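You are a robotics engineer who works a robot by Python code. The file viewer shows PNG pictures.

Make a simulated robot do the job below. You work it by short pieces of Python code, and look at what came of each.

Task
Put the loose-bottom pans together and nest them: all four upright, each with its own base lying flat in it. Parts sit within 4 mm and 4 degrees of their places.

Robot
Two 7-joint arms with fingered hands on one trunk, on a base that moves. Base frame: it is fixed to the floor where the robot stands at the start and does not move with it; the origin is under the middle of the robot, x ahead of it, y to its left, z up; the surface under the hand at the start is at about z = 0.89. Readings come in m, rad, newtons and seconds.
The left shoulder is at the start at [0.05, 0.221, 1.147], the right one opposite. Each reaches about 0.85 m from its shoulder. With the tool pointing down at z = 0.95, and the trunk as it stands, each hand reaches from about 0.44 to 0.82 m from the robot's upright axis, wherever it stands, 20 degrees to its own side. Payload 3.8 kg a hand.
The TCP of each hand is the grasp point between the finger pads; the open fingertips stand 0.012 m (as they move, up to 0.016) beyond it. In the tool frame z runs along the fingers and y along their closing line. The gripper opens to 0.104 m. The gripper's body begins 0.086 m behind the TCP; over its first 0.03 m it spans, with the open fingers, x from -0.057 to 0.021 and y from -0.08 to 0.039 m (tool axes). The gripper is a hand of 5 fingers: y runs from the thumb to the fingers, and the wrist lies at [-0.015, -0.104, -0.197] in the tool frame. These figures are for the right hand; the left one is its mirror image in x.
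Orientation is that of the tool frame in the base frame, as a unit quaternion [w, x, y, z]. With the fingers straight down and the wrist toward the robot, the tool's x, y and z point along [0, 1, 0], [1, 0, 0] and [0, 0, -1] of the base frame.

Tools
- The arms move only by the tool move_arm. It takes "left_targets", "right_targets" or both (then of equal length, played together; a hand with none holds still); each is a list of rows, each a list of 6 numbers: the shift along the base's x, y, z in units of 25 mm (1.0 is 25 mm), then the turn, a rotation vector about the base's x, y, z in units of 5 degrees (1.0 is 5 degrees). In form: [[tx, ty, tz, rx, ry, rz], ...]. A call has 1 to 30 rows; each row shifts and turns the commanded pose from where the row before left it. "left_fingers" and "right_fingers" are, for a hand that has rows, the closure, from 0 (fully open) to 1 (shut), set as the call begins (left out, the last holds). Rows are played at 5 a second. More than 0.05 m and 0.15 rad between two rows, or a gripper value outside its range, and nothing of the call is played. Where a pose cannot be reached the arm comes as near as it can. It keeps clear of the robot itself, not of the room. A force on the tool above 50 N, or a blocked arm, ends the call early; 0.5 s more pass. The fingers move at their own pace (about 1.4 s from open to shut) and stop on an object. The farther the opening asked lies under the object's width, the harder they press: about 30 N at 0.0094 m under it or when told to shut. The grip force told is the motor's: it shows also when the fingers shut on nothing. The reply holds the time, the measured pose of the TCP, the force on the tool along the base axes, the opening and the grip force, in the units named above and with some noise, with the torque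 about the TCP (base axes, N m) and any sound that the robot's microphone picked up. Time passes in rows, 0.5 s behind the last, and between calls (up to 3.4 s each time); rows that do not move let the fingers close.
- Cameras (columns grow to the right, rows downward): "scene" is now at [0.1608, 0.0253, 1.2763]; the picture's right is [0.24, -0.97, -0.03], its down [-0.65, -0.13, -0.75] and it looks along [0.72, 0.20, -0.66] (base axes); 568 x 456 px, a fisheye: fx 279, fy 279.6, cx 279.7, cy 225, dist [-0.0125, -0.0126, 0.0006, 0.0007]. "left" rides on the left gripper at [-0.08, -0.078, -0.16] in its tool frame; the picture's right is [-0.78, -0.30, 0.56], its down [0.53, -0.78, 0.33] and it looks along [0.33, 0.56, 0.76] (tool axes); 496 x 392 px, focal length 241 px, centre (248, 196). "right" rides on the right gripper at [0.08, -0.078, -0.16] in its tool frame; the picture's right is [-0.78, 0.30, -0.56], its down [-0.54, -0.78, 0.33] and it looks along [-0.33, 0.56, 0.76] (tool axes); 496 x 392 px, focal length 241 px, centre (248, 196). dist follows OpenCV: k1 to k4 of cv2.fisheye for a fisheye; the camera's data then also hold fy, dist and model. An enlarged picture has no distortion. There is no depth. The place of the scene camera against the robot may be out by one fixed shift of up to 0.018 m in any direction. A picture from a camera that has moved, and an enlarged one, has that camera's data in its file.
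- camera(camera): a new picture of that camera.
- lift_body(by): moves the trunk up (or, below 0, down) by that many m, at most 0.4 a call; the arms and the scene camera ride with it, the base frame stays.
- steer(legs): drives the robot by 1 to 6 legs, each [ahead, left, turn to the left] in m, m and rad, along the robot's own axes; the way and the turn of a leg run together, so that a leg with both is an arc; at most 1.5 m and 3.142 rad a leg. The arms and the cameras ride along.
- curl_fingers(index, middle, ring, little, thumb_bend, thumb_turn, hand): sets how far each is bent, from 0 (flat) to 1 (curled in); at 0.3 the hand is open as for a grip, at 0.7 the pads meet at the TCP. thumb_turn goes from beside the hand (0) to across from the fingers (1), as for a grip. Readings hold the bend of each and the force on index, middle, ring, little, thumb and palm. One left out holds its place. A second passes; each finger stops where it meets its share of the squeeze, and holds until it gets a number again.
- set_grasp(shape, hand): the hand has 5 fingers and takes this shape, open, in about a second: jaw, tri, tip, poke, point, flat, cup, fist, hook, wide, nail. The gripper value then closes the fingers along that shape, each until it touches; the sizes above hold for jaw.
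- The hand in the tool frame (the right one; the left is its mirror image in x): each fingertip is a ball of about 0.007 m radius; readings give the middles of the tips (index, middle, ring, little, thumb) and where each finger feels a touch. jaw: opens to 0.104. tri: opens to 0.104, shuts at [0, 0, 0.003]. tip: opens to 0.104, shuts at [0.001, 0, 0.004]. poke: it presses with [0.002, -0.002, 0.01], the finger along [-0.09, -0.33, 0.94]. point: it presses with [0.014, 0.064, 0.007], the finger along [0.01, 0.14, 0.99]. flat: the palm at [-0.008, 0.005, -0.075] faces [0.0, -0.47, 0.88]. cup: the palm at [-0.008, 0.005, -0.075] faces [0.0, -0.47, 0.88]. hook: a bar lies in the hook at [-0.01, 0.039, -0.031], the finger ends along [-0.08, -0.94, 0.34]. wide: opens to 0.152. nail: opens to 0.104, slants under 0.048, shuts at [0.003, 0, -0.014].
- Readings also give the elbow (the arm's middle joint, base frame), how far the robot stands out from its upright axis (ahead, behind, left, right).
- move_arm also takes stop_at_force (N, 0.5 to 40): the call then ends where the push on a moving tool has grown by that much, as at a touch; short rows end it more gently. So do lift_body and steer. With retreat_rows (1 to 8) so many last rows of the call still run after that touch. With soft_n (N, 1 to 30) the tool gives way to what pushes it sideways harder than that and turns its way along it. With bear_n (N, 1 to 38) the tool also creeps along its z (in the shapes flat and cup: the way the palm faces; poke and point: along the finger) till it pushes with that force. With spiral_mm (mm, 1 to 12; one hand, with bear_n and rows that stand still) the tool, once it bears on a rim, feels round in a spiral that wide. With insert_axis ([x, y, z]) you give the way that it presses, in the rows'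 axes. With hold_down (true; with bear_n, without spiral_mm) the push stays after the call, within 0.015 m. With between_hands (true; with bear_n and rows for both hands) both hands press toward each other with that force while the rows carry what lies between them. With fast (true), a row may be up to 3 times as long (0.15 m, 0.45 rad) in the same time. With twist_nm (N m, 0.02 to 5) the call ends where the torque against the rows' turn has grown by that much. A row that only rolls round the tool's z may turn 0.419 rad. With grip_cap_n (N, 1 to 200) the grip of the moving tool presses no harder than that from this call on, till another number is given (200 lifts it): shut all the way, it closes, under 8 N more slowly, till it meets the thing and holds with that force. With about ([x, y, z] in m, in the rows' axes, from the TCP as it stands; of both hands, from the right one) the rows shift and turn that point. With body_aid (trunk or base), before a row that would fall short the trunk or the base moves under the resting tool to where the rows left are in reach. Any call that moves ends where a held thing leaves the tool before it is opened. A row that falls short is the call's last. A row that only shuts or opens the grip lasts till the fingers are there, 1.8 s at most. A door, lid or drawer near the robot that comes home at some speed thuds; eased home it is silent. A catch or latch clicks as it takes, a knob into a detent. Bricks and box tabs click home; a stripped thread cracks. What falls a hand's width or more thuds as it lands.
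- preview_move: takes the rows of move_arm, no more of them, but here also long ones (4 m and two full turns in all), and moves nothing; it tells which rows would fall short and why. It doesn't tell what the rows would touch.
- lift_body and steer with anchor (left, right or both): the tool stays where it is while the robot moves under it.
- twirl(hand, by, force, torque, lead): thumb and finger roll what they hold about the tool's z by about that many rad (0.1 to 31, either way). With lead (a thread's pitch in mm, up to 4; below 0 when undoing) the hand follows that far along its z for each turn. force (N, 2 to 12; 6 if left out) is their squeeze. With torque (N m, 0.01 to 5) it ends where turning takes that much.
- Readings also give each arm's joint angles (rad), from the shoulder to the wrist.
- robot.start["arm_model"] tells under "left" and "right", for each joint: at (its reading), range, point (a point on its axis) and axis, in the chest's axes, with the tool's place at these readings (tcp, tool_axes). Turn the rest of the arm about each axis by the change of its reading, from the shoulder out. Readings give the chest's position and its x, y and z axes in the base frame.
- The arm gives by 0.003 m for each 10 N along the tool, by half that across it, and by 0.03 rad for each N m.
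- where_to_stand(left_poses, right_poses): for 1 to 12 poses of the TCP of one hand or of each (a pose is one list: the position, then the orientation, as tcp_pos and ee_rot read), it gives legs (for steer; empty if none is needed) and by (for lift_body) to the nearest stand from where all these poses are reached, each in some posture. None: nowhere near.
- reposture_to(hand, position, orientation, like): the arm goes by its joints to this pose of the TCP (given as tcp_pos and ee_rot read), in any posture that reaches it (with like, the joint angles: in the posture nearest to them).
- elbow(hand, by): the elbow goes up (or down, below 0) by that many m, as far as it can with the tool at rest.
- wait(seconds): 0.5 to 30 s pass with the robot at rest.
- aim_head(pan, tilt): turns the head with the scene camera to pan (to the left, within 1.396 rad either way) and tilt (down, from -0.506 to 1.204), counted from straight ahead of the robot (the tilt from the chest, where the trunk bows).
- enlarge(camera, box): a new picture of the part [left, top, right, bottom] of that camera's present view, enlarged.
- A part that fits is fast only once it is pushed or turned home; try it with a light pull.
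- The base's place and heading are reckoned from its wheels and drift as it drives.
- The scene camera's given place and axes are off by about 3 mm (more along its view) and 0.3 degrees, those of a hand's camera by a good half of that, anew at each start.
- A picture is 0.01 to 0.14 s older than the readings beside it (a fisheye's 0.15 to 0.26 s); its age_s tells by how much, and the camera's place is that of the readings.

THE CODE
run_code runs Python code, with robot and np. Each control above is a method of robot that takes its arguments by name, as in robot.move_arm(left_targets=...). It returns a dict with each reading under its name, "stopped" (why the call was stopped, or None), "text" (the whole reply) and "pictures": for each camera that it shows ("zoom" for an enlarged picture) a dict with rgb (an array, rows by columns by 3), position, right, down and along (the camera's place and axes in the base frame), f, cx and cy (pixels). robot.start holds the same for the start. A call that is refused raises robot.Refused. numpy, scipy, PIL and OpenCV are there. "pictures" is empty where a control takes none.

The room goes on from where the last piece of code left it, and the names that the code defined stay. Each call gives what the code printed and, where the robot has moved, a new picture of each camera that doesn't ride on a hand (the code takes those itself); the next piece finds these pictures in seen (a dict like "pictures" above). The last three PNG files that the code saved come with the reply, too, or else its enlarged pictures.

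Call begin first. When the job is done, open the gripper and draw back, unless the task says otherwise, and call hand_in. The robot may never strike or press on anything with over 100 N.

Request:
begin()

```text
The code runs in /workdir/runs/start0.
t: 0.0
left_tcp_pos: [0.4425, 0.3795, 1.1198]
left_ee_rot: [-0.001, 0.707, 0.707, 0.0]
left_ft_force: [0.1, -0.2, -0.3]
left_wrist_torque: [0.03, -0.01, 0.03]
left_width: 0.1037
left_grip_force: 0.0
left_shape: jaw
left_bend: [0.3, 0.3, 0.3, 0.3, 0.3, 0.97]
left_finger forces: [0.0, 0.0, 0.0, 0.1, 0.0, 0.0]
left_fingertips: [[-0.0057, 0.0584, 0.0032], [0.0107, 0.0589, 0.0043], [0.0279, 0.0598, -0.0006], [0.043, 0.0572, -0.0196], [0.0, -0.0592, 0.0021]]
left_joint angles: [0.778, 1.124, 0.136, 2.039, 1.213, -1.871, 0.38]
left_elbow: [0.1495, 0.4849, 1.0675]
right_tcp_pos: [0.5582, -0.0177, 1.2331]
right_ee_rot: [-0.001, 0.707, 0.707, -0.001]
right_ft_force: [-0.2, 0.2, -1.0]
right_wrist_torque: [-0.02, 0.0, -0.01]
right_width: 0.1036
right_grip_force: 0.0
right_shape: jaw
right_bend: [0.3, 0.3, 0.3, 0.3, 0.3, 0.97]
right_finger forces: [0.0, 0.0, 0.0, 0.0, 0.1, 0.1]
right_fingertips: [[0.0061, 0.0582, 0.0031], [-0.0108, 0.059, 0.0037], [-0.0279, 0.0592, 0.0004], [-0.0422, 0.0574, -0.0184], [-0.0001, -0.0596, 0.0026]]
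right_joint angles: [2.037, 0.274, -1.145, 1.316, -1.963, 1.801, -2.213]
right_elbow: [0.3195, -0.2737, 1.2527]
trunk travel left (down, up): [-0.225, 0.231]
robot x, y, heading: [0.0004, -0.0005, 0.001]
stands out: [0.634, 0.316, 0.561, 0.351]
chest position: [0.011, -0.0001, 1.1529]
chest axes: [[0.99, 0.0, -0.1411], [0.0, 1.0, -0.0001], [0.1411, 0.0001, 0.99]]
head pan, tilt: [0.244, 0.588]
at 0 s; pictures: scene
```

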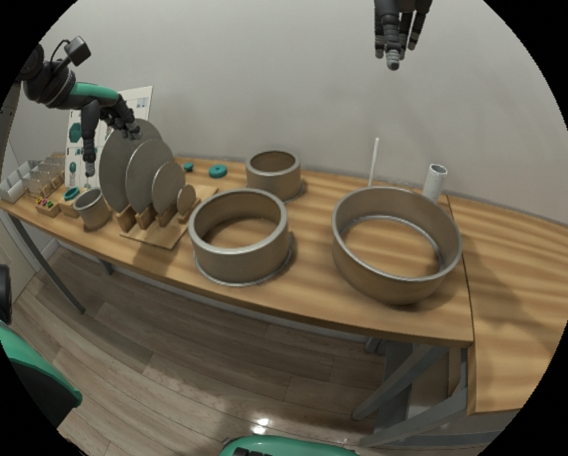

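```python
from PIL import Image
import cv2
print(robot.start.keys())
p=robot.start['pictures']['scene']
print({k:v for k,v in p.items() if k!='rgb'})
def save(rgb,name): Image.fromarray(np.asarray(rgb).astype(np.uint8)).save(name)
Z=[]
for i,b in enumerate([[40,100,230,260],[170,130,330,300],[310,130,480,320]]):
    r=robot.enlarge(camera='scene',box=b)
    z=r['pictures']['zoom']; Z.append(z)
    print({k:v for k,v in z.items() if k!='rgb'}, z['rgb'].shape)
    save(z['rgb'],f'z{i}.png')
print(robot.start['arm_model'])
```

```text
dict_keys(['stopped', 'text', 't', 'left_tcp_pos', 'left_ee_rot', 'left_ft_force', 'left_wrist_torque', 'left_width', 'left_grip_force', 'left_shape', 'left_bend', 'left_finger forces', 'left_fingertips', 'left_joint angles', 'left_elbow', 'right_tcp_pos', 'right_ee_rot', 'right_ft_force', 'right_wrist_torque', 'right_width', 'right_grip_force', 'right_shape', 'right_bend', 'right_finger forces', 'right_fingertips', 'right_joint angles', 'right_elbow', 'trunk travel left (down, up)', 'robot x, y, heading', 'stands out', 'chest position', 'chest axes', 'head pan, tilt', 'pictures', 'arm_model'])
{'position': array([0.1608, 0.0253, 1.2763]), 'right': array([ 0.2403, -0.9701, -0.0341]), 'down': array([-0.6498, -0.1346, -0.7481]), 'along': array([ 0.7211,  0.2019, -0.6628]), 'f': 279.0, 'cx': 279.7, 'cy': 225.0, 'fy': 279.6, 'dist': array([-0.0125, -0.0126,  0.0006,  0.0007]), 'model': 'fisheye', 'age_s': 0.165}
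{'position': array([0.1608, 0.0253, 1.2763]), 'right': array([ 0.2403, -0.9701, -0.0341]), 'down': array([-0.6498, -0.1346, -0.7481]), 'along': array([ 0.7211,  0.2019, -0.6628]), 'f': 483.3, 'cx': 655.3, 'cy': 411.9, 'age_s': 0.165} (568, 568, 3)
{'position': array([0.1608, 0.0253, 1.2763]), 'right': array([ 0.2403, -0.9701, -0.0341]), 'down': array([-0.6498, -0.1346, -0.7481]), 'along': array([ 0.7211,  0.2019, -0.6628]), 'f': 850.6, 'cx': 388.0, 'cy': 319.8, 'age_s': 0.165} (568, 568, 3)
{'position': array([0.1608, 0.0253, 1.2763]), 'right': array([ 0.2403, -0.9701, -0.0341]), 'down': array([-0.6498, -0.1346, -0.7481]), 'along': array([ 0.7211,  0.2019, -0.6628]), 'f': 638.6, 'cx': -51.1, 'cy': 283.8, 'age_s': 0.165} (568, 568, 3)
{'left': {'at': [0.77807, 1.12382, 0.13544, 2.03785, 1.21248, -1.87082, 0.37961], 'range': [[-1.15192, 2.96706], [-0.40143, 2.56563], [-2.56563, 2.56563], [0.03491, 2.51327], [-2.86234, 2.86234], [-2.00713, 2.00713], [-3.00197, 3.00197]], 'point': [[0.0397, 0.152, 0.0002], [0.0397, 0.221, 0.0002], [0.0663, 0.3, -0.0267], [0.1466, 0.486, -0.0665], [0.2067, 0.4735, 0.0237], [0.2996, 0.3945, 0.2104], [0.3386, 0.3945, 0.1716]], 'axis': [[0.0, -1.0, -0.0001], [0.712, -0.0001, 0.7022], [-0.3035, -0.9018, 0.3077], [0.7235, -0.4283, -0.5414], [-0.4169, 0.354, -0.8372], [-0.2615, -0.9288, -0.2625], [-0.7084, -0.0001, 0.7058]], 'slides': [False, False, False, False, False, False, False], 'tcp': [0.4309, 0.3795, 0.0299], 'tool_axes': [[-0.0001, 1.0, 0.0], [0.99, 0.0001, 0.141], [0.141, 0.0, -0.99]]}, 'right': {'at': [2.03767, 0.27384, -1.14459, 1.31528, -1.9628, 1.80135, -2.21273], 'range': [[-1.15192, 2.96706], [-0.40143, 2.56563], [-2.56563, 2.56563], [0.03491, 2.51327], [-2.86234, 2.86234], [-2.00713, 2.00713], [-3.00197, 3.00197]], 'point': [[0.0397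, -0.1522, 0.0002], [0.0397, -0.2212, 0.0002], [0.115, -0.2449, 0.0382], [0.2917, -0.2743, 0.141], [0.3423, -0.2067, 0.2101], [0.398, -0.0328, 0.3381], [0.4369, -0.0328, 0.2993]], 'axis': [[0.0, -1.0, -0.0001], [0.4503, 0.0001, -0.8929], [0.8596, -0.2704, 0.4335], [-0.5098, -0.3982, 0.7626], [0.2498, 0.7797, 0.5741], [-0.566, 0.5987, -0.5668], [0.7079, 0.0004, -0.7064]], 'slides': [False, False, False, False, False, False, False], 'tcp': [0.529, -0.0177, 0.1575], 'tool_axes': [[-0.0003, 1.0, 0.0002], [0.9901, 0.0003, 0.1402], [0.1402, 0.0003, -0.9901]]}}
at 0 s; pictures: z0.png, z1.png, z2.png
```

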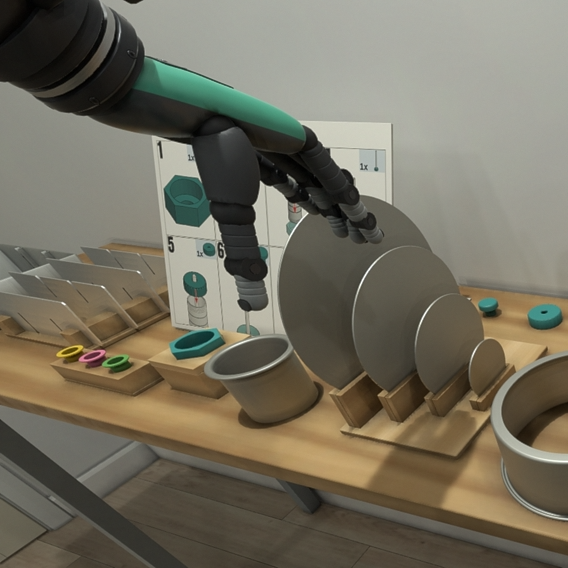

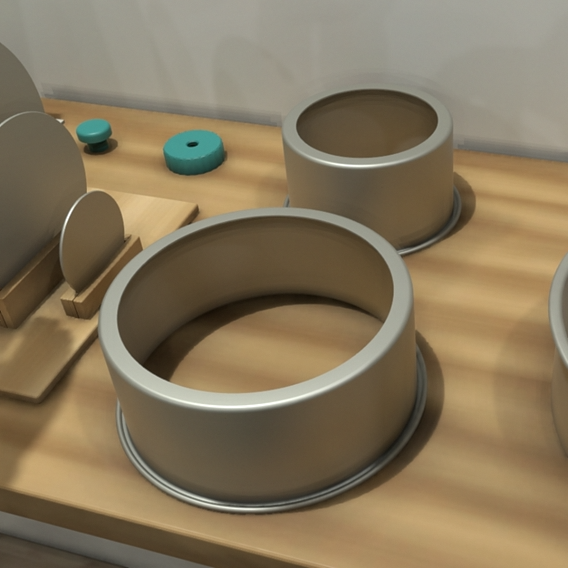

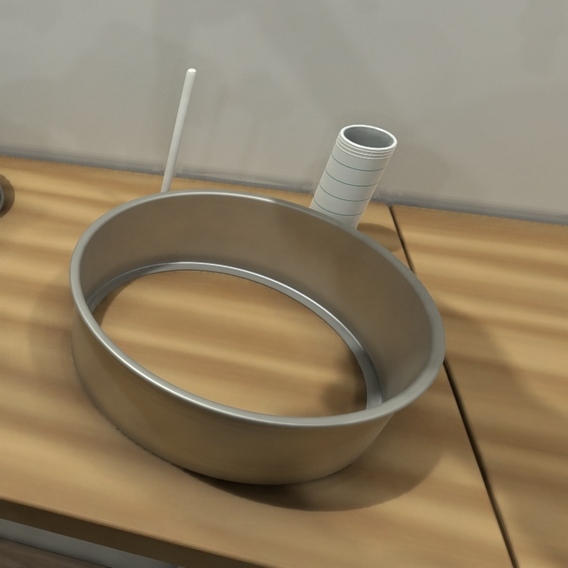

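```python
from scipy.spatial.transform import Rotation as Rot
from scipy.optimize import least_squares
np.set_printoptions(precision=4,suppress=True,linewidth=160)
def ray(p,u,v):
    x=(u-p['cx'])/p['f']; y=(v-p['cy'])/p.get('fy',p['f'])
    if p.get('model')=='fisheye':
        td=np.hypot(x,y); t=td; k=p['dist']
        for _ in range(20):
            t=td/(1+k[0]*t**2+k[1]*t**4+k[2]*t**6+k[3]*t**8)
        s=np.sin(t)/max(td,1e-9)
        d=np.array([x*s,y*s,np.cos(t)])
    else: d=np.array([x,y,1.0])
    d=d[0]*p['right']+d[1]*p['down']+d[2]*p['along']
    return d/np.linalg.norm(d)
def proj(p,P):
    P=np.atleast_2d(P)-p['position']
    x=P@p['right'];y=P@p['down'];z=P@p['along']
    if p.get('model')=='fisheye':
        r=np.hypot(x,y);t=np.arctan2(r,z);k=p['dist']
        td=t*(1+k[0]*t**2+k[1]*t**4+k[2]*t**6+k[3]*t**8)
        return np.c_[p['cx']+p['f']*td*x/r,p['cy']+p['fy']*td*y/r]
    return np.c_[p['cx']+p['f']*x/z,p['cy']+p.get('fy',p['f'])*y/z]
def onz(p,u,v,z):
    d=ray(p,u,v); return p['position']+d*(z-p['position'][2])/d[2]
def tri(obs):
    A=np.zeros((3,3));b=np.zeros(3)
    for p,u,v in obs:
        d=ray(p,u,v);M=np.eye(3)-np.outer(d,d);A+=M;b+=M@p['position']
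    X=np.linalg.solve(A,b)
    return X,[np.round(proj(p,X)[0]-[u,v],1) for p,u,v in obs]
def cam(c,name=None,scale=2):
    r=robot.camera(camera=c); p=r['pictures'][c]
    if name: Image.fromarray(p['rgb']).resize((int(p['rgb'].shape[1]*scale),int(p['rgb'].shape[0]*scale)),Image.LANCZOS).save(name)
    return p
L0=cam('left','l.png');R0=cam('right','r.png');S0=cam('scene','s.png')
for z,pts in [(0.89,[(242,284),(470,340),(445,190),(170,248),(218,187),(122,235),(95,228)])]:
    for u,v in pts: print(u,v,onz(S0,u,v,z))
```

```text
242 284 [0.419 0.17  0.89 ]
470 340 [ 0.367  -0.2348  0.89  ]
445 190 [ 0.8149 -0.2695  0.89  ]
170 248 [0.4661 0.3471 0.89  ]
218 187 [0.6916 0.334  0.89  ]
122 235 [0.4723 0.495  0.89  ]
95 228 [0.4741 0.6026 0.89  ]
at 0 s; pictures: l.png, r.png, s.png
```

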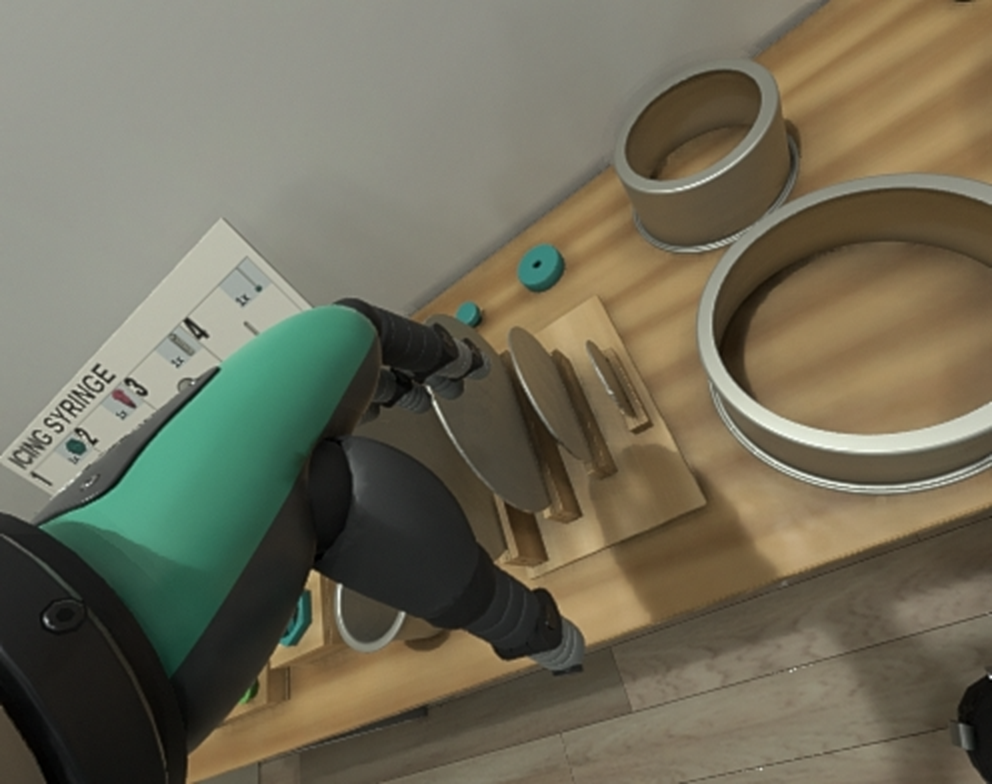

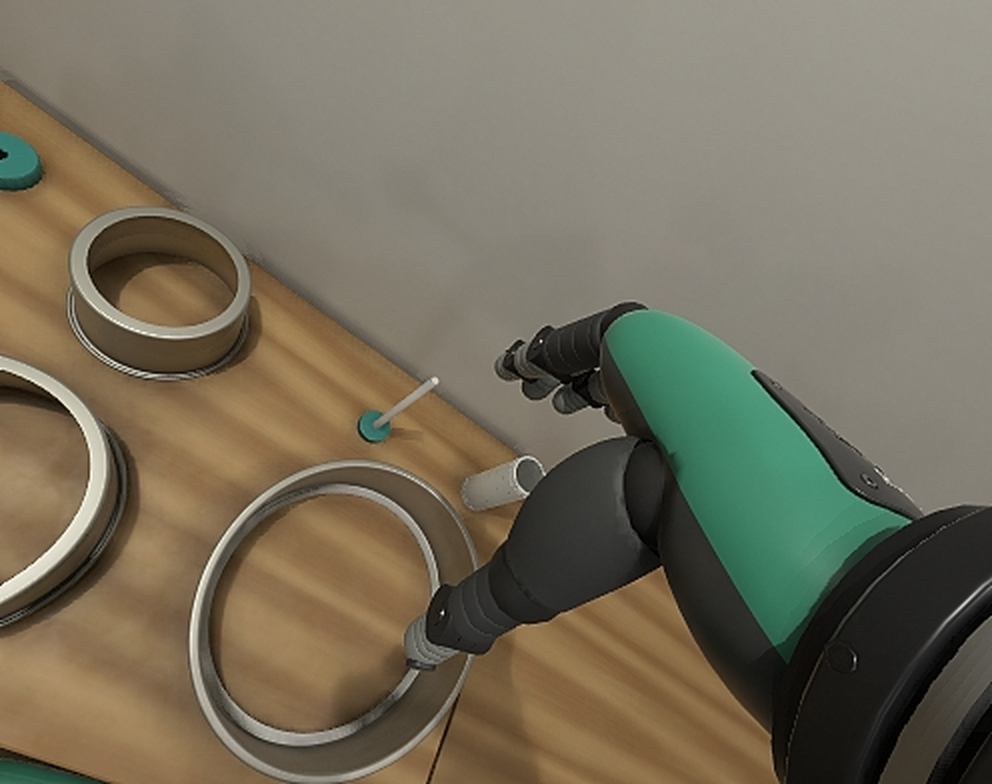

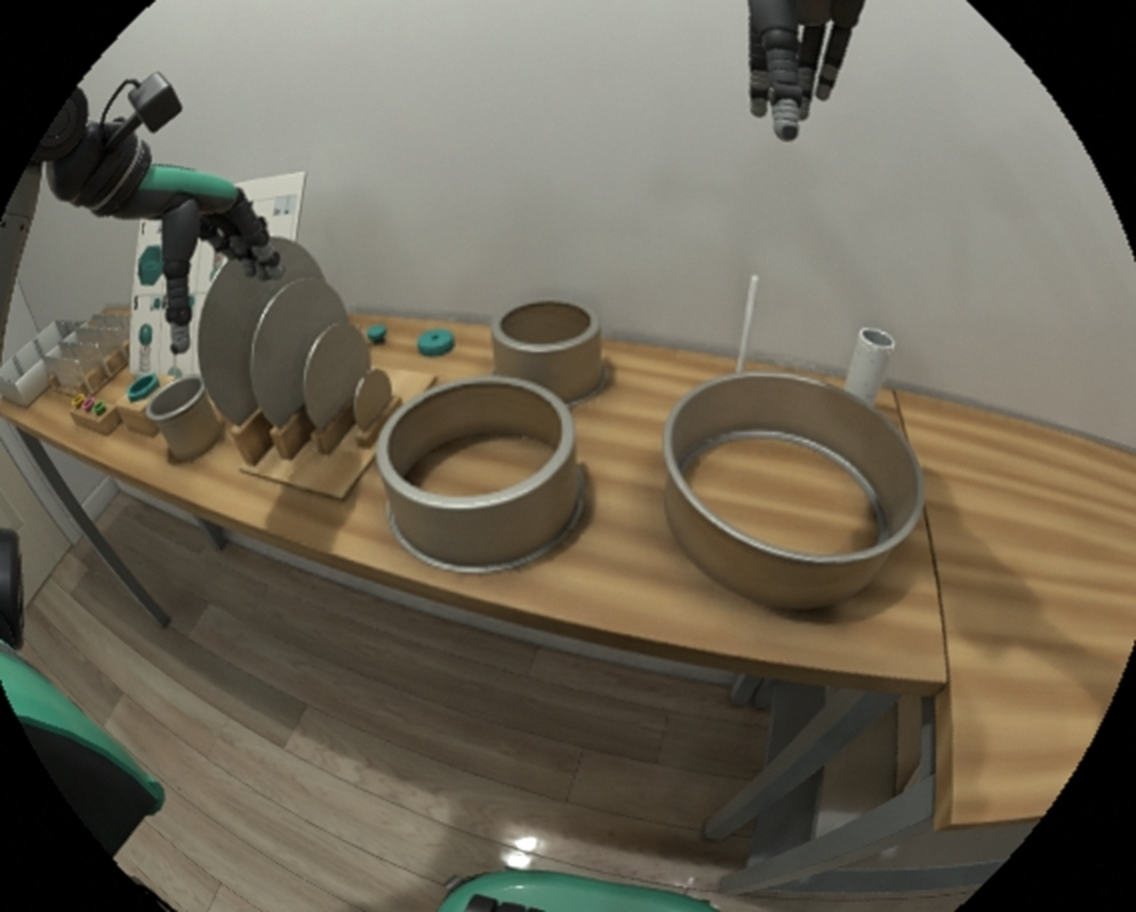

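```python
def circ(c,r,n=(0,0,1),N=200):
    n=np.array(n,float);n/=np.linalg.norm(n)
    a=np.cross(n,[0,0,1]) if abs(n[2])<0.9 else np.cross(n,[0,1,0]); a/=np.linalg.norm(a); b=np.cross(n,a)
    t=np.linspace(0,2*np.pi,N,endpoint=False)
    return np.array(c)+r*(np.outer(np.cos(t),a)+np.outer(np.sin(t),b))
def pdist(p,pts,c,r,n=(0,0,1)):
    q=proj(p,circ(c,r,n,360)); out=[]
    for u in pts:
        d=np.linalg.norm(q-u,axis=1);i=d.argmin();t=q[(i+1)%360]-q[i-1];t/=np.linalg.norm(t)
        e=np.array(u)-q[i]; out.append(e[0]*t[1]-e[1]*t[0])
    return np.array(out)
def fitH(obs,x0,z=None):
    def f(x):
        c=[x[0],x[1],x[2] if z is None else z]
        return np.concatenate([pdist(p,np.array(pts,float),c,x[3])/p['f']*300 for p,pts in obs]+[[ (x[2]-x0[2])*1e-3]])
    s=least_squares(f,x0,diff_step=1e-4); return s.x,np.round(s.fun,1)
def over(p,circles,name,scale=2,pts=None):
    im=cv2.resize(np.ascontiguousarray(p['rgb']),None,fx=scale,fy=scale,interpolation=cv2.INTER_CUBIC)
    cols=[(255,0,0),(0,255,0),(0,128,255),(255,255,0),(255,0,255),(0,255,255)]
    for i,cc in enumerate(circles):
        P=circ(*cc,N=90); P=P[(P-p['position'])@p['along']>0.01]
        for q in proj(p,P):
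            if abs(q).max()<5000: cv2.circle(im,(int((q[0]+.5)*scale),int((q[1]+.5)*scale)),1,cols[i%6],-1)
    if pts is not None:
        for q in proj(p,pts): cv2.drawMarker(im,(int((q[0]+.5)*scale),int((q[1]+.5)*scale)),(255,0,255),cv2.MARKER_CROSS,10,1)
    save(im,name)
h=lambda l:[(u/2,v/2) for u,v in l]
print('A top',fitH([(Z[2],[(70,268),(200,189),(445,345),(300,426)]),(R0,h([(189,640),(355,460),(479,565),(215,535),(240,752),(440,727)])),(S0,h([(664,440),(770,372),(926,490),(810,562)]))],[0.55,-0.1,0.96,0.12]))
print('A in',fitH([(Z[2],[(190,270),(370,390),(100,305),(300,305)]),(R0,h([(211,620),(335,495),(432,580),(305,733),(235,545)]))],[0.55,-0.1,0.89,0.1]))
print('B top in',fitH([(Z[1],[(117,320),(275,217),(395,290),(240,394)]),(L0,h([(719,335),(905,191),(885,432),(770,400),(780,230)])),(R0,h([(90,460),(0,372),(0,590)]))],[0.52,0.18,0.96,0.08]))
print('B bot',fitH([(Z[1],[(117,420),(255,512),(427,380),(370,475)]),(L0,h([(710,390),(885,493),(775,460)])),(R0,h([(130,480),(0,630),(75,585)]))],[0.52,0.18,0.89,0.1]))
print('C top in',fitH([(Z[1],[(297,122),(367,90),(437,120),(367,158)]),(L0,h([(626,155),(730,70),(762,100),(660,181)])),(R0,h([(88,262),(150,217),(237,287),(180,326)]))],[0.7,0.18,0.96,0.05]))
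print('C bot',fitH([(Z[1],[(462,205),(405,254),(440,240)]),(L0,h([(635,220),(690,252),(800,160),(765,215)])),(R0,h([(66,305),(165,380),(100,358),(225,362)]))],[0.7,0.18,0.89,0.07]))
```

```text
A top (array([ 0.5325, -0.0807,  0.9722,  0.1213]), array([ 3.4,  0.2, -2.6,  0.9, -2.2,  1.1,  3.3, -6. ,  2.2,  0.6,  3.5,  0.3, -2.5,  0.4,  0. ]))
A in (array([ 0.5327, -0.0828,  0.8939,  0.105 ]), array([-1. , -3. ,  2.2, -1. , -0.4,  1.8,  2.4,  2. , -2.9,  0. ]))
B top in (array([0.4951, 0.1997, 0.9695, 0.0759]), array([ 1.8, -1.9, -4.1,  1.5, -2.4,  1.5, -0.7,  1.3,  1.3,  1.6, -0.3, -0.8,  0. ]))
B bot (array([0.4977, 0.2003, 0.8967, 0.0959]), array([ 2.8,  0.9, -2.5, -0.4, -2.3, -1.8,  1.6,  1.8, -0.4,  0.5,  0. ]))
C top in (array([0.7   , 0.1928, 0.9705, 0.0516]), array([ 2.6, -0.5, -3.3,  0.6, -0.9, -0.3,  0.6,  0. , -0.9,  0.8,  1.5,  0.1,  0. ]))
C bot (array([0.7025, 0.1924, 0.8995, 0.0723]), array([-2.4, -0.9, -2.1,  1.4, -0.3,  0.8,  2.9, -1.2, -0.8, -0.9,  1.7,  0. ]))
at 0 s; pictures: none, as the robot has not moved
```

```python
ST=dict(robot.start)
def upd(r):
    for k,v in r.items():
        if k!='pictures': ST[k]=v
    return r
def q2R(q): return Rot.from_quat([q[1],q[2],q[3],q[0]]).as_matrix()
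def R2q(R):
    q=Rot.from_matrix(R).as_quat(); return [float(q[3]),float(q[0]),float(q[1]),float(q[2])]
def pose(hd): return np.array(ST[hd+'_tcp_pos'],float),q2R(ST[hd+'_ee_rot'])
def rv(ax,deg):
    ax={'x':[1,0,0],'y':[0,1,0],'z':[0,0,1]}.get(ax,ax) if isinstance(ax,str) else ax
    ax=np.array(ax,float); return Rot.from_rotvec(ax/np.linalg.norm(ax)*np.radians(deg)).as_matrix()
RD=np.array([[0,1,0],[1,0,0],[0,0,-1.]])
def mkrows(p0,R0,p1,R1,step=0.025,dstep=6,n=None):
    dp=np.array(p1)-p0; w=Rot.from_matrix(R1@R0.T).as_rotvec()
    if n is None: n=max(1,int(np.ceil(np.linalg.norm(dp)/step)),int(np.ceil(np.degrees(np.linalg.norm(w))/dstep)))
    return [list(map(float,np.r_[dp/n/0.025,np.degrees(w)/n/5]))]*n
def show(r,hd):
    p,R=pose(hd)
    print(hd,'t',r.get('t'),'pos',p,'z',R[:,2].round(3),'y',R[:,1].round(3),'F',r.get(hd+'_ft_force'),'T',r.get(hd+'_wrist_torque'),'w',r.get(hd+'_width'),'g',r.get(hd+'_grip_force'),'stop',r['stopped'])
    known=set(robot.start.keys())
    ex=[l for l in r['text'].split('\n') if l.split(':')[0] not in known]
    if ex: print('   ',ex)
def goto(hd,p1=None,R1=None,step=0.025,dstep=6,f=None,d=None,quiet=False,n=None,hold=0,**kw):
    p0,R0=pose(hd)
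    if p1 is None: p1=p0+(np.array(d) if d is not None else 0)
    if R1 is None: R1=R0
    rows=mkrows(p0,R0,p1,R1,step,dstep,n)+[[0.]*6]*hold
    while rows:
        a={hd+'_targets':rows[:30]}; rows=rows[30:]
        if f is not None: a[hd+'_fingers']=f
        r=upd(robot.move_arm(**a,**kw))
        if r['stopped']: break
    if not quiet or r['stopped']: show(r,hd)
    return r
def prev(hd,poses):
    p0,R0=pose(hd); rows=[]
    for p1,R1 in poses:
        rows+=mkrows(p0,R0,p1,R1,0.1,25); p0,R0=np.array(p1),R1
    r=robot.preview_move(**{hd+'_targets':rows}); print(len(rows),r['text']); return r
def cam(c,name=None,scale=2):
    r=robot.camera(camera=c); p=r['pictures'][c]
    if name: Image.fromarray(p['rgb']).resize((int(p['rgb'].shape[1]*scale),int(p['rgb'].shape[0]*scale)),Image.LANCZOS).save(name)
    return p
def zoom(c,box,name=None,scale=1.5):
    p=robot.enlarge(camera=c,box=[int(b) for b in box])['pictures']['zoom']
    if name: Image.fromarray(p['rgb']).resize((int(p['rgb'].shape[1]*scale),int(p['rgb'].shape[0]*scale)),Image.LANCZOS).save(name)
    return p
r=goto('left',[0.42,0.45,1.19],RD)
print(r['text'])
L1=cam('left','l.png')
r=goto('left',[0.42,0.62,1.19],RD)
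L2=cam('left','l2.png')
```

```text
left t 1.6 pos [0.4199 0.4508 1.1909] z [-0.003  0.    -1.   ] y [ 1.     0.    -0.003] F [0.9, -0.9, -0.2] T [0.04, -0.01, 0.01] w 0.1037 g 0.1 stop None
    ["left joints allow a turn about the tool's z of: [1.047, -0.698]"]
t: 1.6
left_tcp_pos: [0.4199, 0.4508, 1.1909]
left_ee_rot: [-0.001, 0.707, 0.707, -0.001]
left_ft_force: [0.9, -0.9, -0.2]
left_wrist_torque: [0.04, -0.01, 0.01]
left_width: 0.1037
left_grip_force: 0.1
left_shape: jaw
left_bend: [0.3, 0.3, 0.3, 0.3, 0.3, 0.97]
left_finger forces: [0.1, 0.0, 0.1, 0.0, 0.1, 0.0]
left_fingertips: [[-0.0057, 0.0584, 0.0032], [0.0107, 0.0589, 0.0043], [0.0279, 0.0598, -0.0006], [0.043, 0.0572, -0.0196], [0.0, -0.0592, 0.0021]]
left_joint angles: [1.002, 1.426, -0.017, 1.792, 1.475, -1.794, 0.229]
left_elbow: [0.1025, 0.5092, 1.1408]
right_tcp_pos: [0.5581, -0.0176, 1.2332]
right_ee_rot: [-0.001, 0.707, 0.707, -0.001]
right_ft_force: [-0.3, 0.4, 0.6]
right_wrist_torque: [-0.02, -0.02, 0.03]
right_width: 0.1036
right_grip_force: 0.0
right_shape: jaw
right_bend: [0.3, 0.3, 0.3, 0.3, 0.3, 0.97]
right_finger forces: [0.1, 0.0, 0.1, 0.0, 0.0, 0.0]
right_fingertips: [[0.0061, 0.0582, 0.0031], [-0.0108, 0.059, 0.0037], [-0.0279, 0.0592, 0.0004], [-0.0422, 0.0574, -0.0184], [-0.0001, -0.0596, 0.0026]]
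right_joint angles: [2.039, 0.274, -1.143, 1.314, -1.962, 1.803, -2.213]
right_elbow: [0.3195, -0.2737, 1.2527]
left joints allow a turn about the tool's z of: [1.047, -0.698]
trunk travel left (down, up): [-0.225, 0.231]
robot x, y, heading: [0.0004, -0.0005, 0.001]
stands out: [0.633, 0.316, 0.573, 0.351]
chest position: [0.0111, -0.0, 1.1524]
chest axes: [[0.9899, 0.0, -0.1416], [0.0, 1.0, -0.0001], [0.1416, 0.0001, 0.9899]]
head pan, tilt: [0.244, 0.588]
left t 3.6 pos [0.4212 0.6215 1.19  ] z [-0.001  0.001 -1.   ] y [ 1.     0.    -0.001] F [-0.1, -0.5, 0.5] T [-0.01, 0.0, 0.02] w 0.1037 g 0.1 stop None
    ["left joints allow a turn about the tool's z of: [0.524, -1.222]"]
at 4 s; pictures: scene, l.png, l2.png
```

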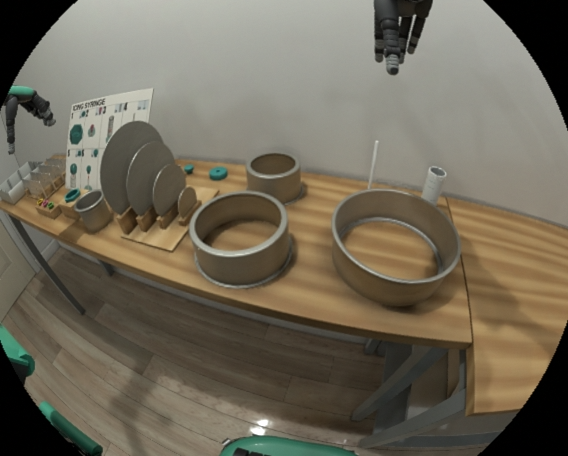

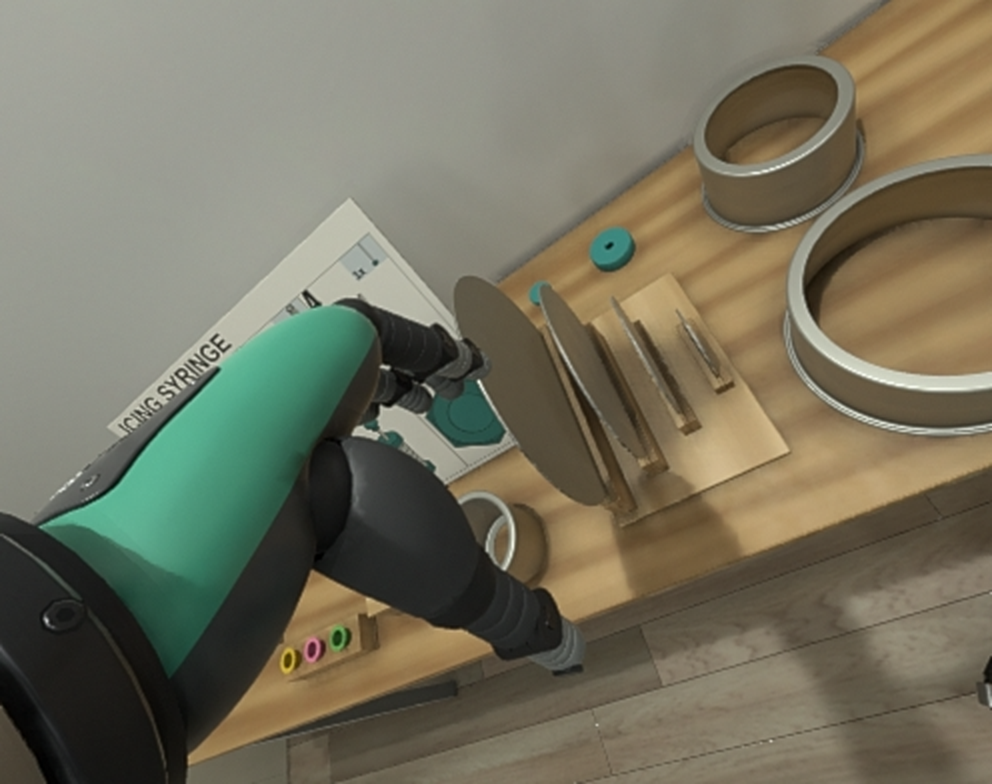

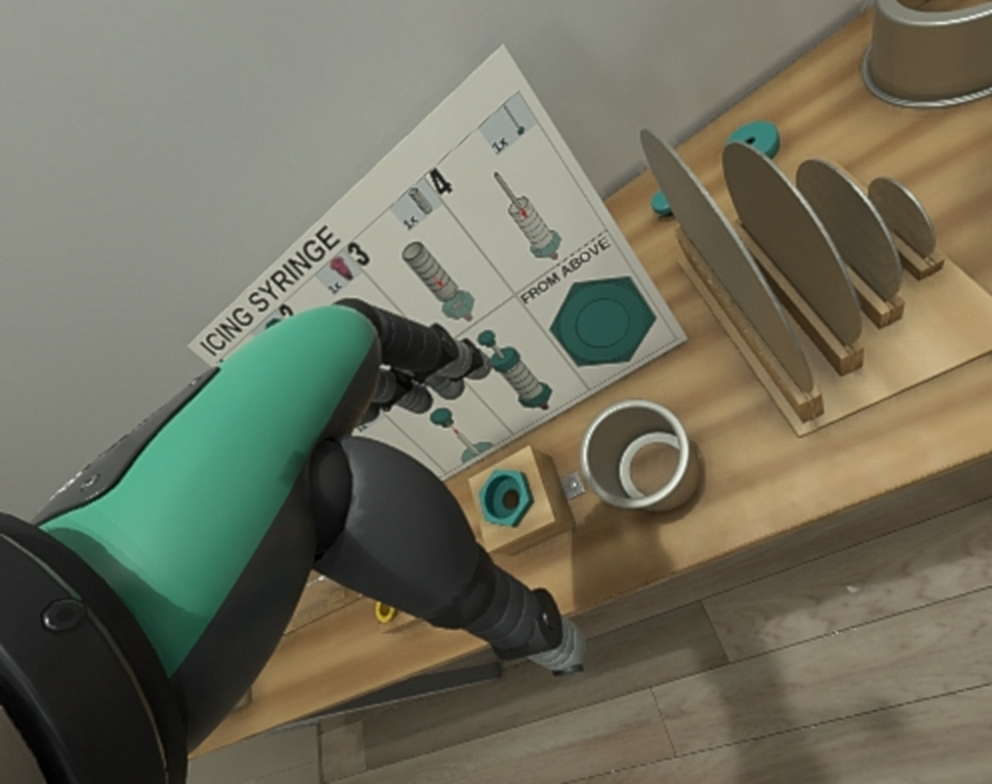

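```python
LZa=zoom('left',[300,50,490,240],'a.png')
LZb=zoom('left',[275,185,365,275],'b.png')
r=goto('left',[0.46,0.30,1.19],RD)
L3=cam('left','l.png')
```

```text
left t 6.8 pos [0.4601 0.3003 1.1892] z [ 0.    -0.006 -1.   ] y [ 1.     0.001 -0.   ] F [0.9, -0.8, 0.6] T [-0.05, 0.02, 0.04] w 0.1037 g 0.1 stop None
    ["left joints allow a turn about the tool's z of: [1.92, -1.92]"]
at 7 s; pictures: scene, a.png, b.png, l.png
```

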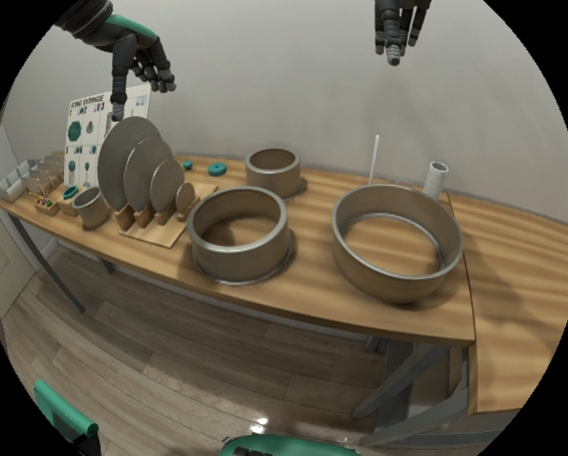

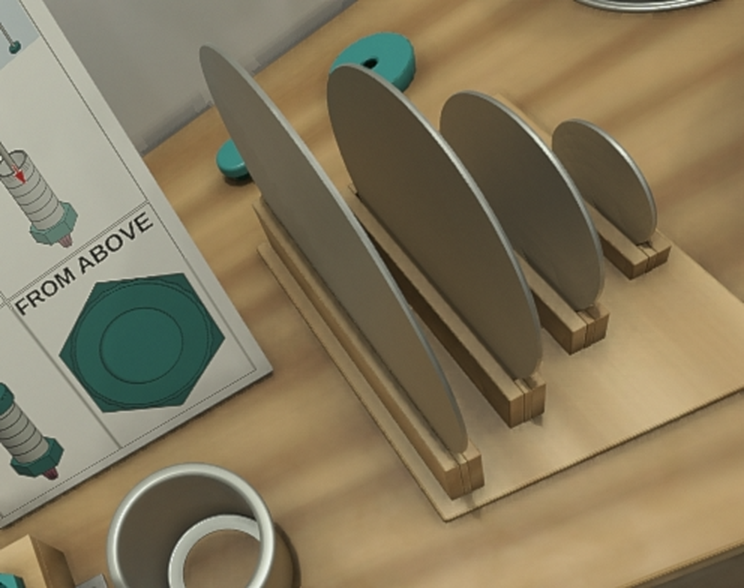

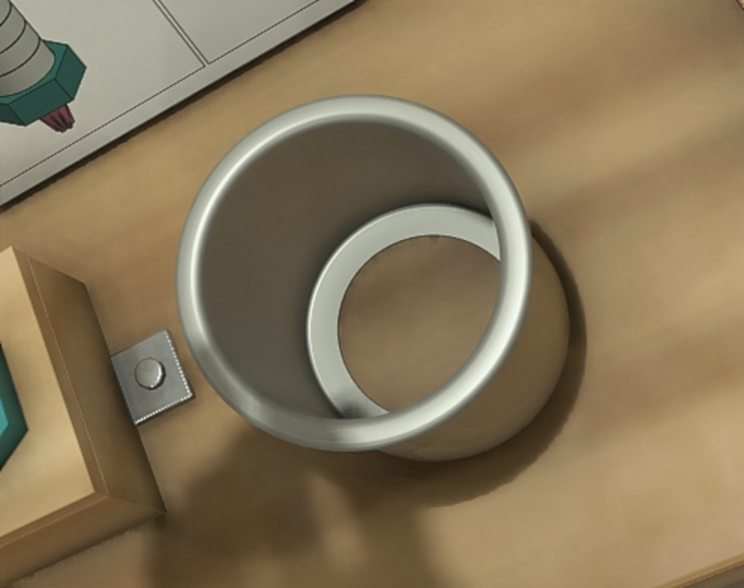

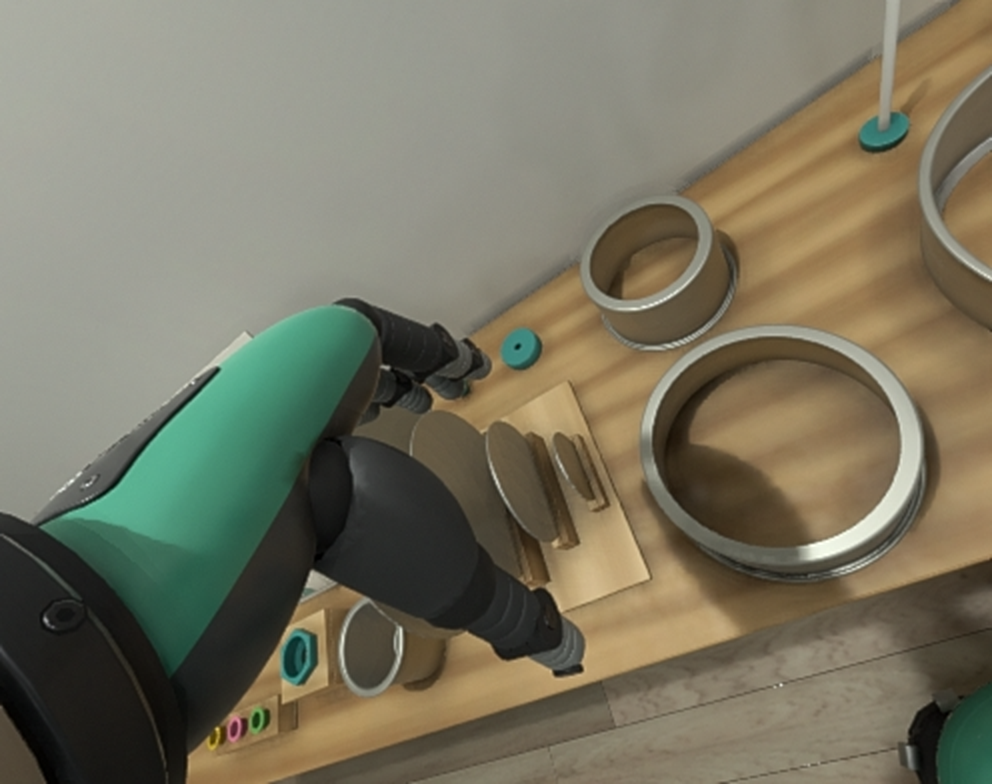

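```python
LZc=zoom('left',[305,145,480,305],None)
LZd=zoom('left',[280,85,385,190],None)
r=goto('left',[0.46,0.20,1.22],RD)
L4=cam('left','l.png')
s=lambda l,k=1.5:[((u+.5)/k-.5,(v+.5)/k-.5) for u,v in l]
h=lambda l:s(l,2)
print('D top out',fitH([(LZb,s([(177,285),(355,96),(533,270),(350,451),(230,150),(480,150),(230,400),(480,395)])),(L3,h([(338,655),(365,696),(404,650)])),(L1,h([(480,492),(517,535)]))],[0.5,0.58,0.96,0.045]))
def fitV(obs,x0):
    def nn(x): return [np.sin(x[4]),np.cos(x[4]),x[5]]
    def f(x):
        return np.concatenate([pdist(p,np.array(pts,float),x[:3],x[3],nn(x))/p['f']*300 for p,pts in obs]+[[x[5]*10]])
    s_=least_squares(f,x0,x_scale=[1,1,1,1,10,10]); return s_.x,np.round(s_.fun,1)
dA=fitV([(LZa,s([(205,45),(200,60),(230,140),(467,440),(430,345),(340,195),(260,90)])),(L1,h([(468,276),(454,300),(520,445),(590,504),(470,360),(505,300)]))],[0.57,0.49,1.0,0.11,0,0]);print(dA)
dB=fitV([(LZa,s([(350,64),(327,100),(345,165),(542,350),(515,255),(440,130)])),(L1,h([(545,284),(541,300),(580,385),(632,455)])),(L3,h([(437,410),(412,445),(480,432)]))],[0.57,0.45,0.98,0.085,0,0]);print(dB)
dC=fitV([(LZa,s([(465,91),(440,122),(606,275),(570,180),(520,118)])),(L1,h([(613,296),(678,417)])),(L3,h([(497,422),(485,445),(510,510),(548,542),(535,465)]))],[0.57,0.41,0.95,0.06,0,0]);print(dC)
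dD=fitV([(LZa,s([(575,119),(553,140),(657,215),(630,155),(610,217)])),(L1,h([(677,309),(716,372)])),(L3,h([(558,433),(553,445),(588,499),(567,478)]))],[0.57,0.37,0.93,0.035,0,0]);print(dD)
DS=[(d[0][:3],d[0][3],[np.sin(d[0][4]),np.cos(d[0][4]),d[0][5]]) for d in (dA,dB,dC,dD)]
over(LZa,DS,'a.png',1.5); over(Z[0],DS,'b.png',1.5)
```

```text
left t 9.0 pos [0.4562 0.1986 1.2216] z [ 0.007 -0.001 -1.   ] y [1.    0.003 0.007] F [-0.4, 0.0, -0.7] T [-0.02, 0.01, -0.04] w 0.1037 g 0.2 stop None
    ["left joints allow a turn about the tool's z of: [2.094, -1.92]"]
D top out (array([0.4919, 0.6143, 0.9676, 0.0456]), array([-0. , -0.2, -0.2, -0. , -0.5,  1. ,  0.8, -0.2, -1. ,  0.2, -0.5,  0.3, -0.4,  0. ]))
(array([ 0.5688,  0.4799,  1.0128,  0.1117,  0.0426, -0.0045]), array([ 0.1,  0.2,  0. , -0.3,  0.1,  0.1,  0.2,  0.9, -0.5,  0.4, -0.3,  0. , -0.8, -0. ]))
(array([0.5652, 0.435 , 0.9869, 0.0881, 0.0566, 0.0316]), array([ 0.7, -0.5,  0.1,  0.3, -0. , -0.9,  0.5,  0.2,  0.7, -0.2, -0.4, -0.1,  0.5,  0.3]))
(array([0.5616, 0.3945, 0.9662, 0.0605, 0.0495, 0.0522]), array([ 0.1, -0.1, -1.4,  0.8,  0.7,  2. ,  0.4,  0.3,  0.3, -0.2, -0.6, -1.6,  0.5]))
(array([ 0.5609,  0.3508,  0.9413,  0.0344,  0.0379, -0.0505]), array([ 0.4, -1.3,  0.2, -0.4,  1.3,  0.8,  1. , -0.4, -0.7,  0.7, -0.3, -0.5]))
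at 9 s; pictures: scene, l.png, a.png, b.png
```

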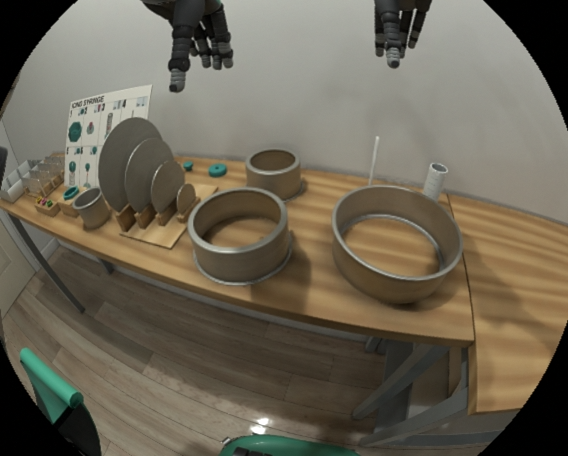

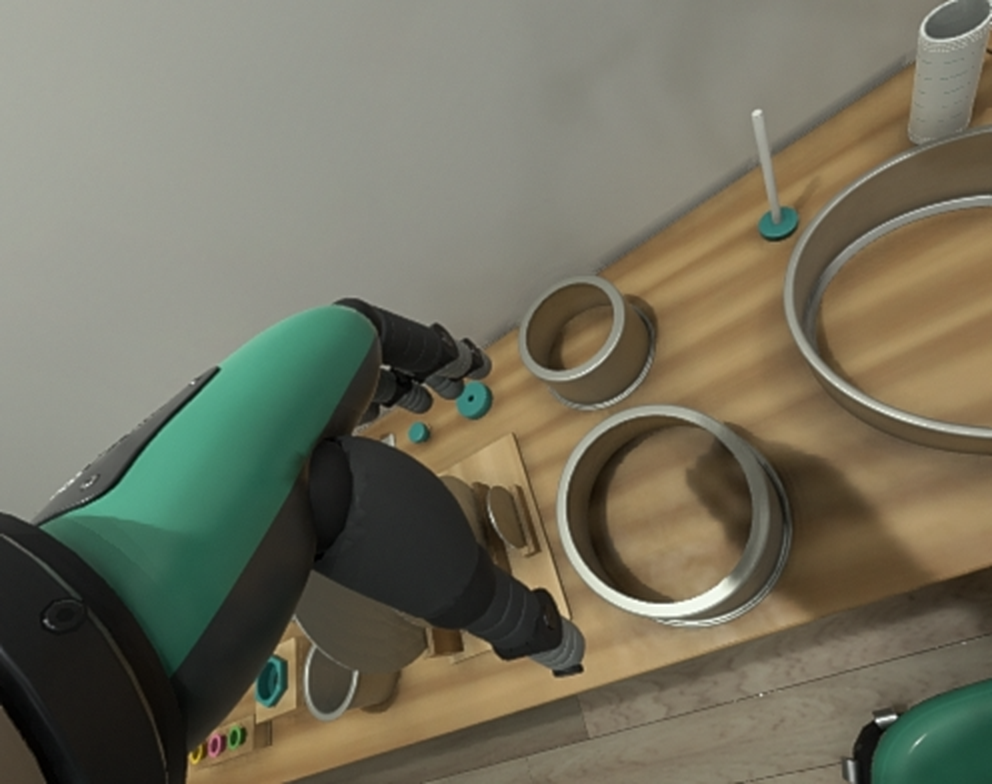

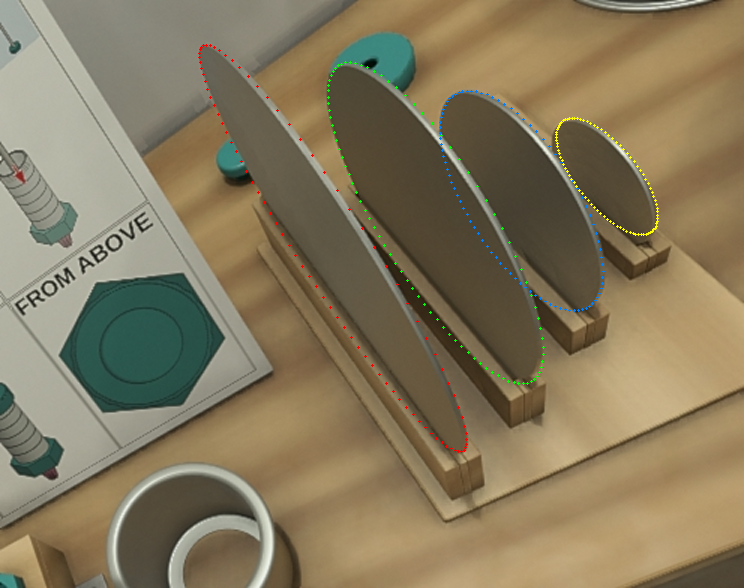

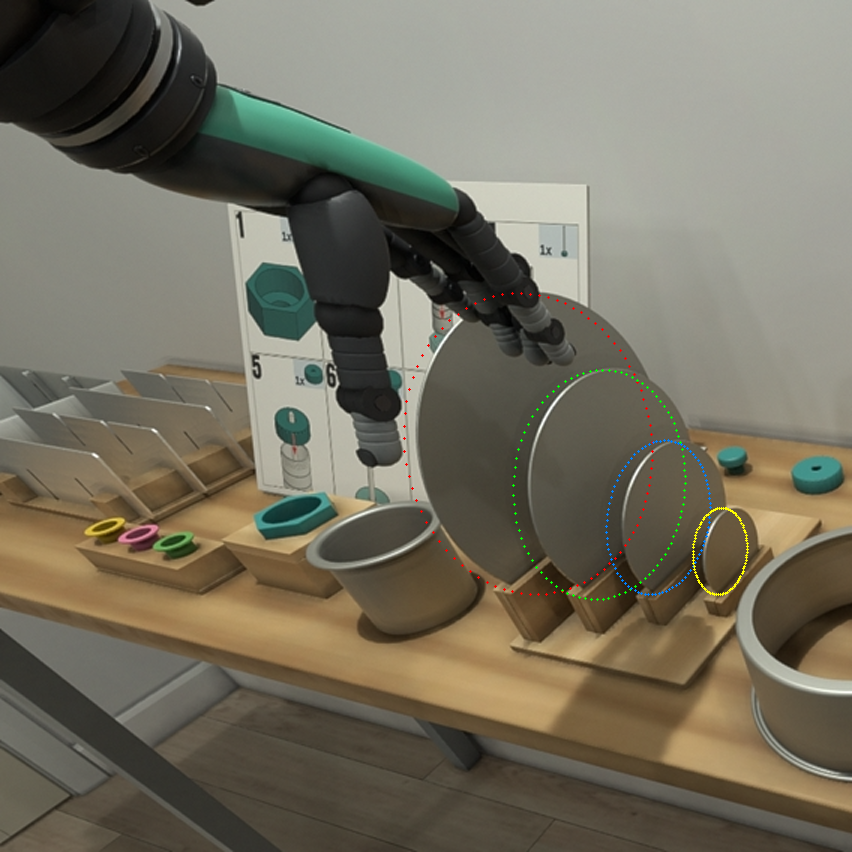

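```python
RR=rv('z',90)@RD   # right hand: tool y=+Y
RL=rv('z',-90)@RD  # left hand: tool y=-Y
R1=cam('right',None)
r=goto('left',[0.46,0.35,1.24],RD)
r=goto('right',[0.5,-0.02,1.13],RR,f=1.0,hold=3)
print(r['text'])
S1=cam('scene',None)
uv=proj(S1,pose('right')[0])[0];print(uv)
zoom('scene',[uv[0]-60,uv[1]-115,uv[0]+100,uv[1]+30],'a.png')
R2=cam('right','r.png')
```

```text
left t 11.0 pos [0.4597 0.3497 1.241 ] z [-0.001  0.001 -1.   ] y [ 1.    -0.003 -0.001] F [-0.1, -0.5, -0.3] T [0.0, -0.01, -0.01] w 0.1037 g 0.1 stop None
    ["left joints allow a turn about the tool's z of: [1.571, -1.745]"]
right t 13.4 pos [ 0.5221 -0.0184  1.1708] z [-0.004  0.001 -1.   ] y [ 0.605  0.797 -0.001] F [-1.2, -0.5, 0.6] T [-0.01, -0.01, 0.0] w 0.0347 g 0.0 stop None
    ['right hand out of reach, approached as far as the arm can: row 10 (row 10: joint 7 at its end (1 is at the shoulder); short by 0.004 m and 0.052 rad)', "right joints allow a turn about the tool's z of: [2.443, 0.0]"]
t: 13.4
left_tcp_pos: [0.4596, 0.3493, 1.241]
left_ee_rot: [-0.001, 0.708, 0.706, 0.0]
left_ft_force: [-0.3, -0.3, 0.4]
left_wrist_torque: [0.01, -0.01, 0.01]
left_width: 0.1037
left_grip_force: 0.1
left_shape: jaw
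left_bend: [0.3, 0.3, 0.3, 0.3, 0.3, 0.97]
left_finger forces: [0.0, 0.0, 0.0, 0.0, 0.0, 0.0]
left_fingertips: [[-0.0057, 0.0584, 0.0032], [0.0107, 0.0589, 0.0043], [0.0279, 0.0598, -0.0006], [0.043, 0.0572, -0.0196], [0.0, -0.0592, 0.0021]]
left_joint angles: [1.988, 1.201, -0.97, 1.733, 1.477, -1.841, 0.476]
left_elbow: [0.1707, 0.487, 1.1917]
right_tcp_pos: [0.5221, -0.0184, 1.1708]
right_ee_rot: [-0.002, 0.319, 0.948, 0.0]
right_ft_force: [-1.2, -0.5, 0.6]
right_wrist_torque: [-0.01, -0.01, 0.0]
right_width: 0.0347
right_grip_force: 0.0
right_shape: jaw
right_bend: [0.6, 0.58, 0.59, 0.56, 0.54, 1.0]
right_finger forces: [0.0, 0.0, 0.0, 0.0, 0.0, 0.0]
right_fingertips: [[0.0072, 0.0208, 0.0034], [-0.0109, 0.0222, 0.0035], [-0.0272, 0.0222, 0.0003], [-0.0431, 0.0276, -0.0112], [-0.0004, -0.028, 0.0034]]
right_joint angles: [1.847, 0.513, -1.08, 1.532, -1.552, 1.485, -3.005]
right_elbow: [0.3157, -0.3406, 1.1901]
right hand out of reach, approached as far as the arm can: row 10 (row 10: joint 7 at its end (1 is at the shoulder); short by 0.004 m and 0.052 rad)
right joints allow a turn about the tool's z of: [2.443, 0.0]
trunk travel left (down, up): [-0.225, 0.231]
robot x, y, heading: [0.0004, -0.0005, 0.001]
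stands out: [0.593, 0.316, 0.556, 0.42]
chest position: [0.0128, -0.0001, 1.149]
chest axes: [[0.9895, 0.0, -0.1446], [0.0, 1.0, 0.0], [0.1446, 0.0, 0.9895]]
head pan, tilt: [0.244, 0.588]
[382.7943 105.7575]
Traceback (most recent call last):
  File "code7", line 10, in <module>
    zoom('scene',[uv[0]-60,uv[1]-115,uv[0]+100,uv[1]+30],'a.png')
    ~~~~^^^^^^^^^^^^^^^^^^^^^^^^^^^^^^^^^^^^^^^^^^^^^^^^^^^^^^^^^
  File "code4", line 49, in zoom
    p=robot.enlarge(camera=c,box=[int(b) for b in box])['pictures']['zoom']
      ~~~~~~~~~~~~~^^^^^^^^^^^^^^^^^^^^^^^^^^^^^^^^^^^^
Refused: -9 is not a number from 0 to 456
at 14 s; pictures: scene
```

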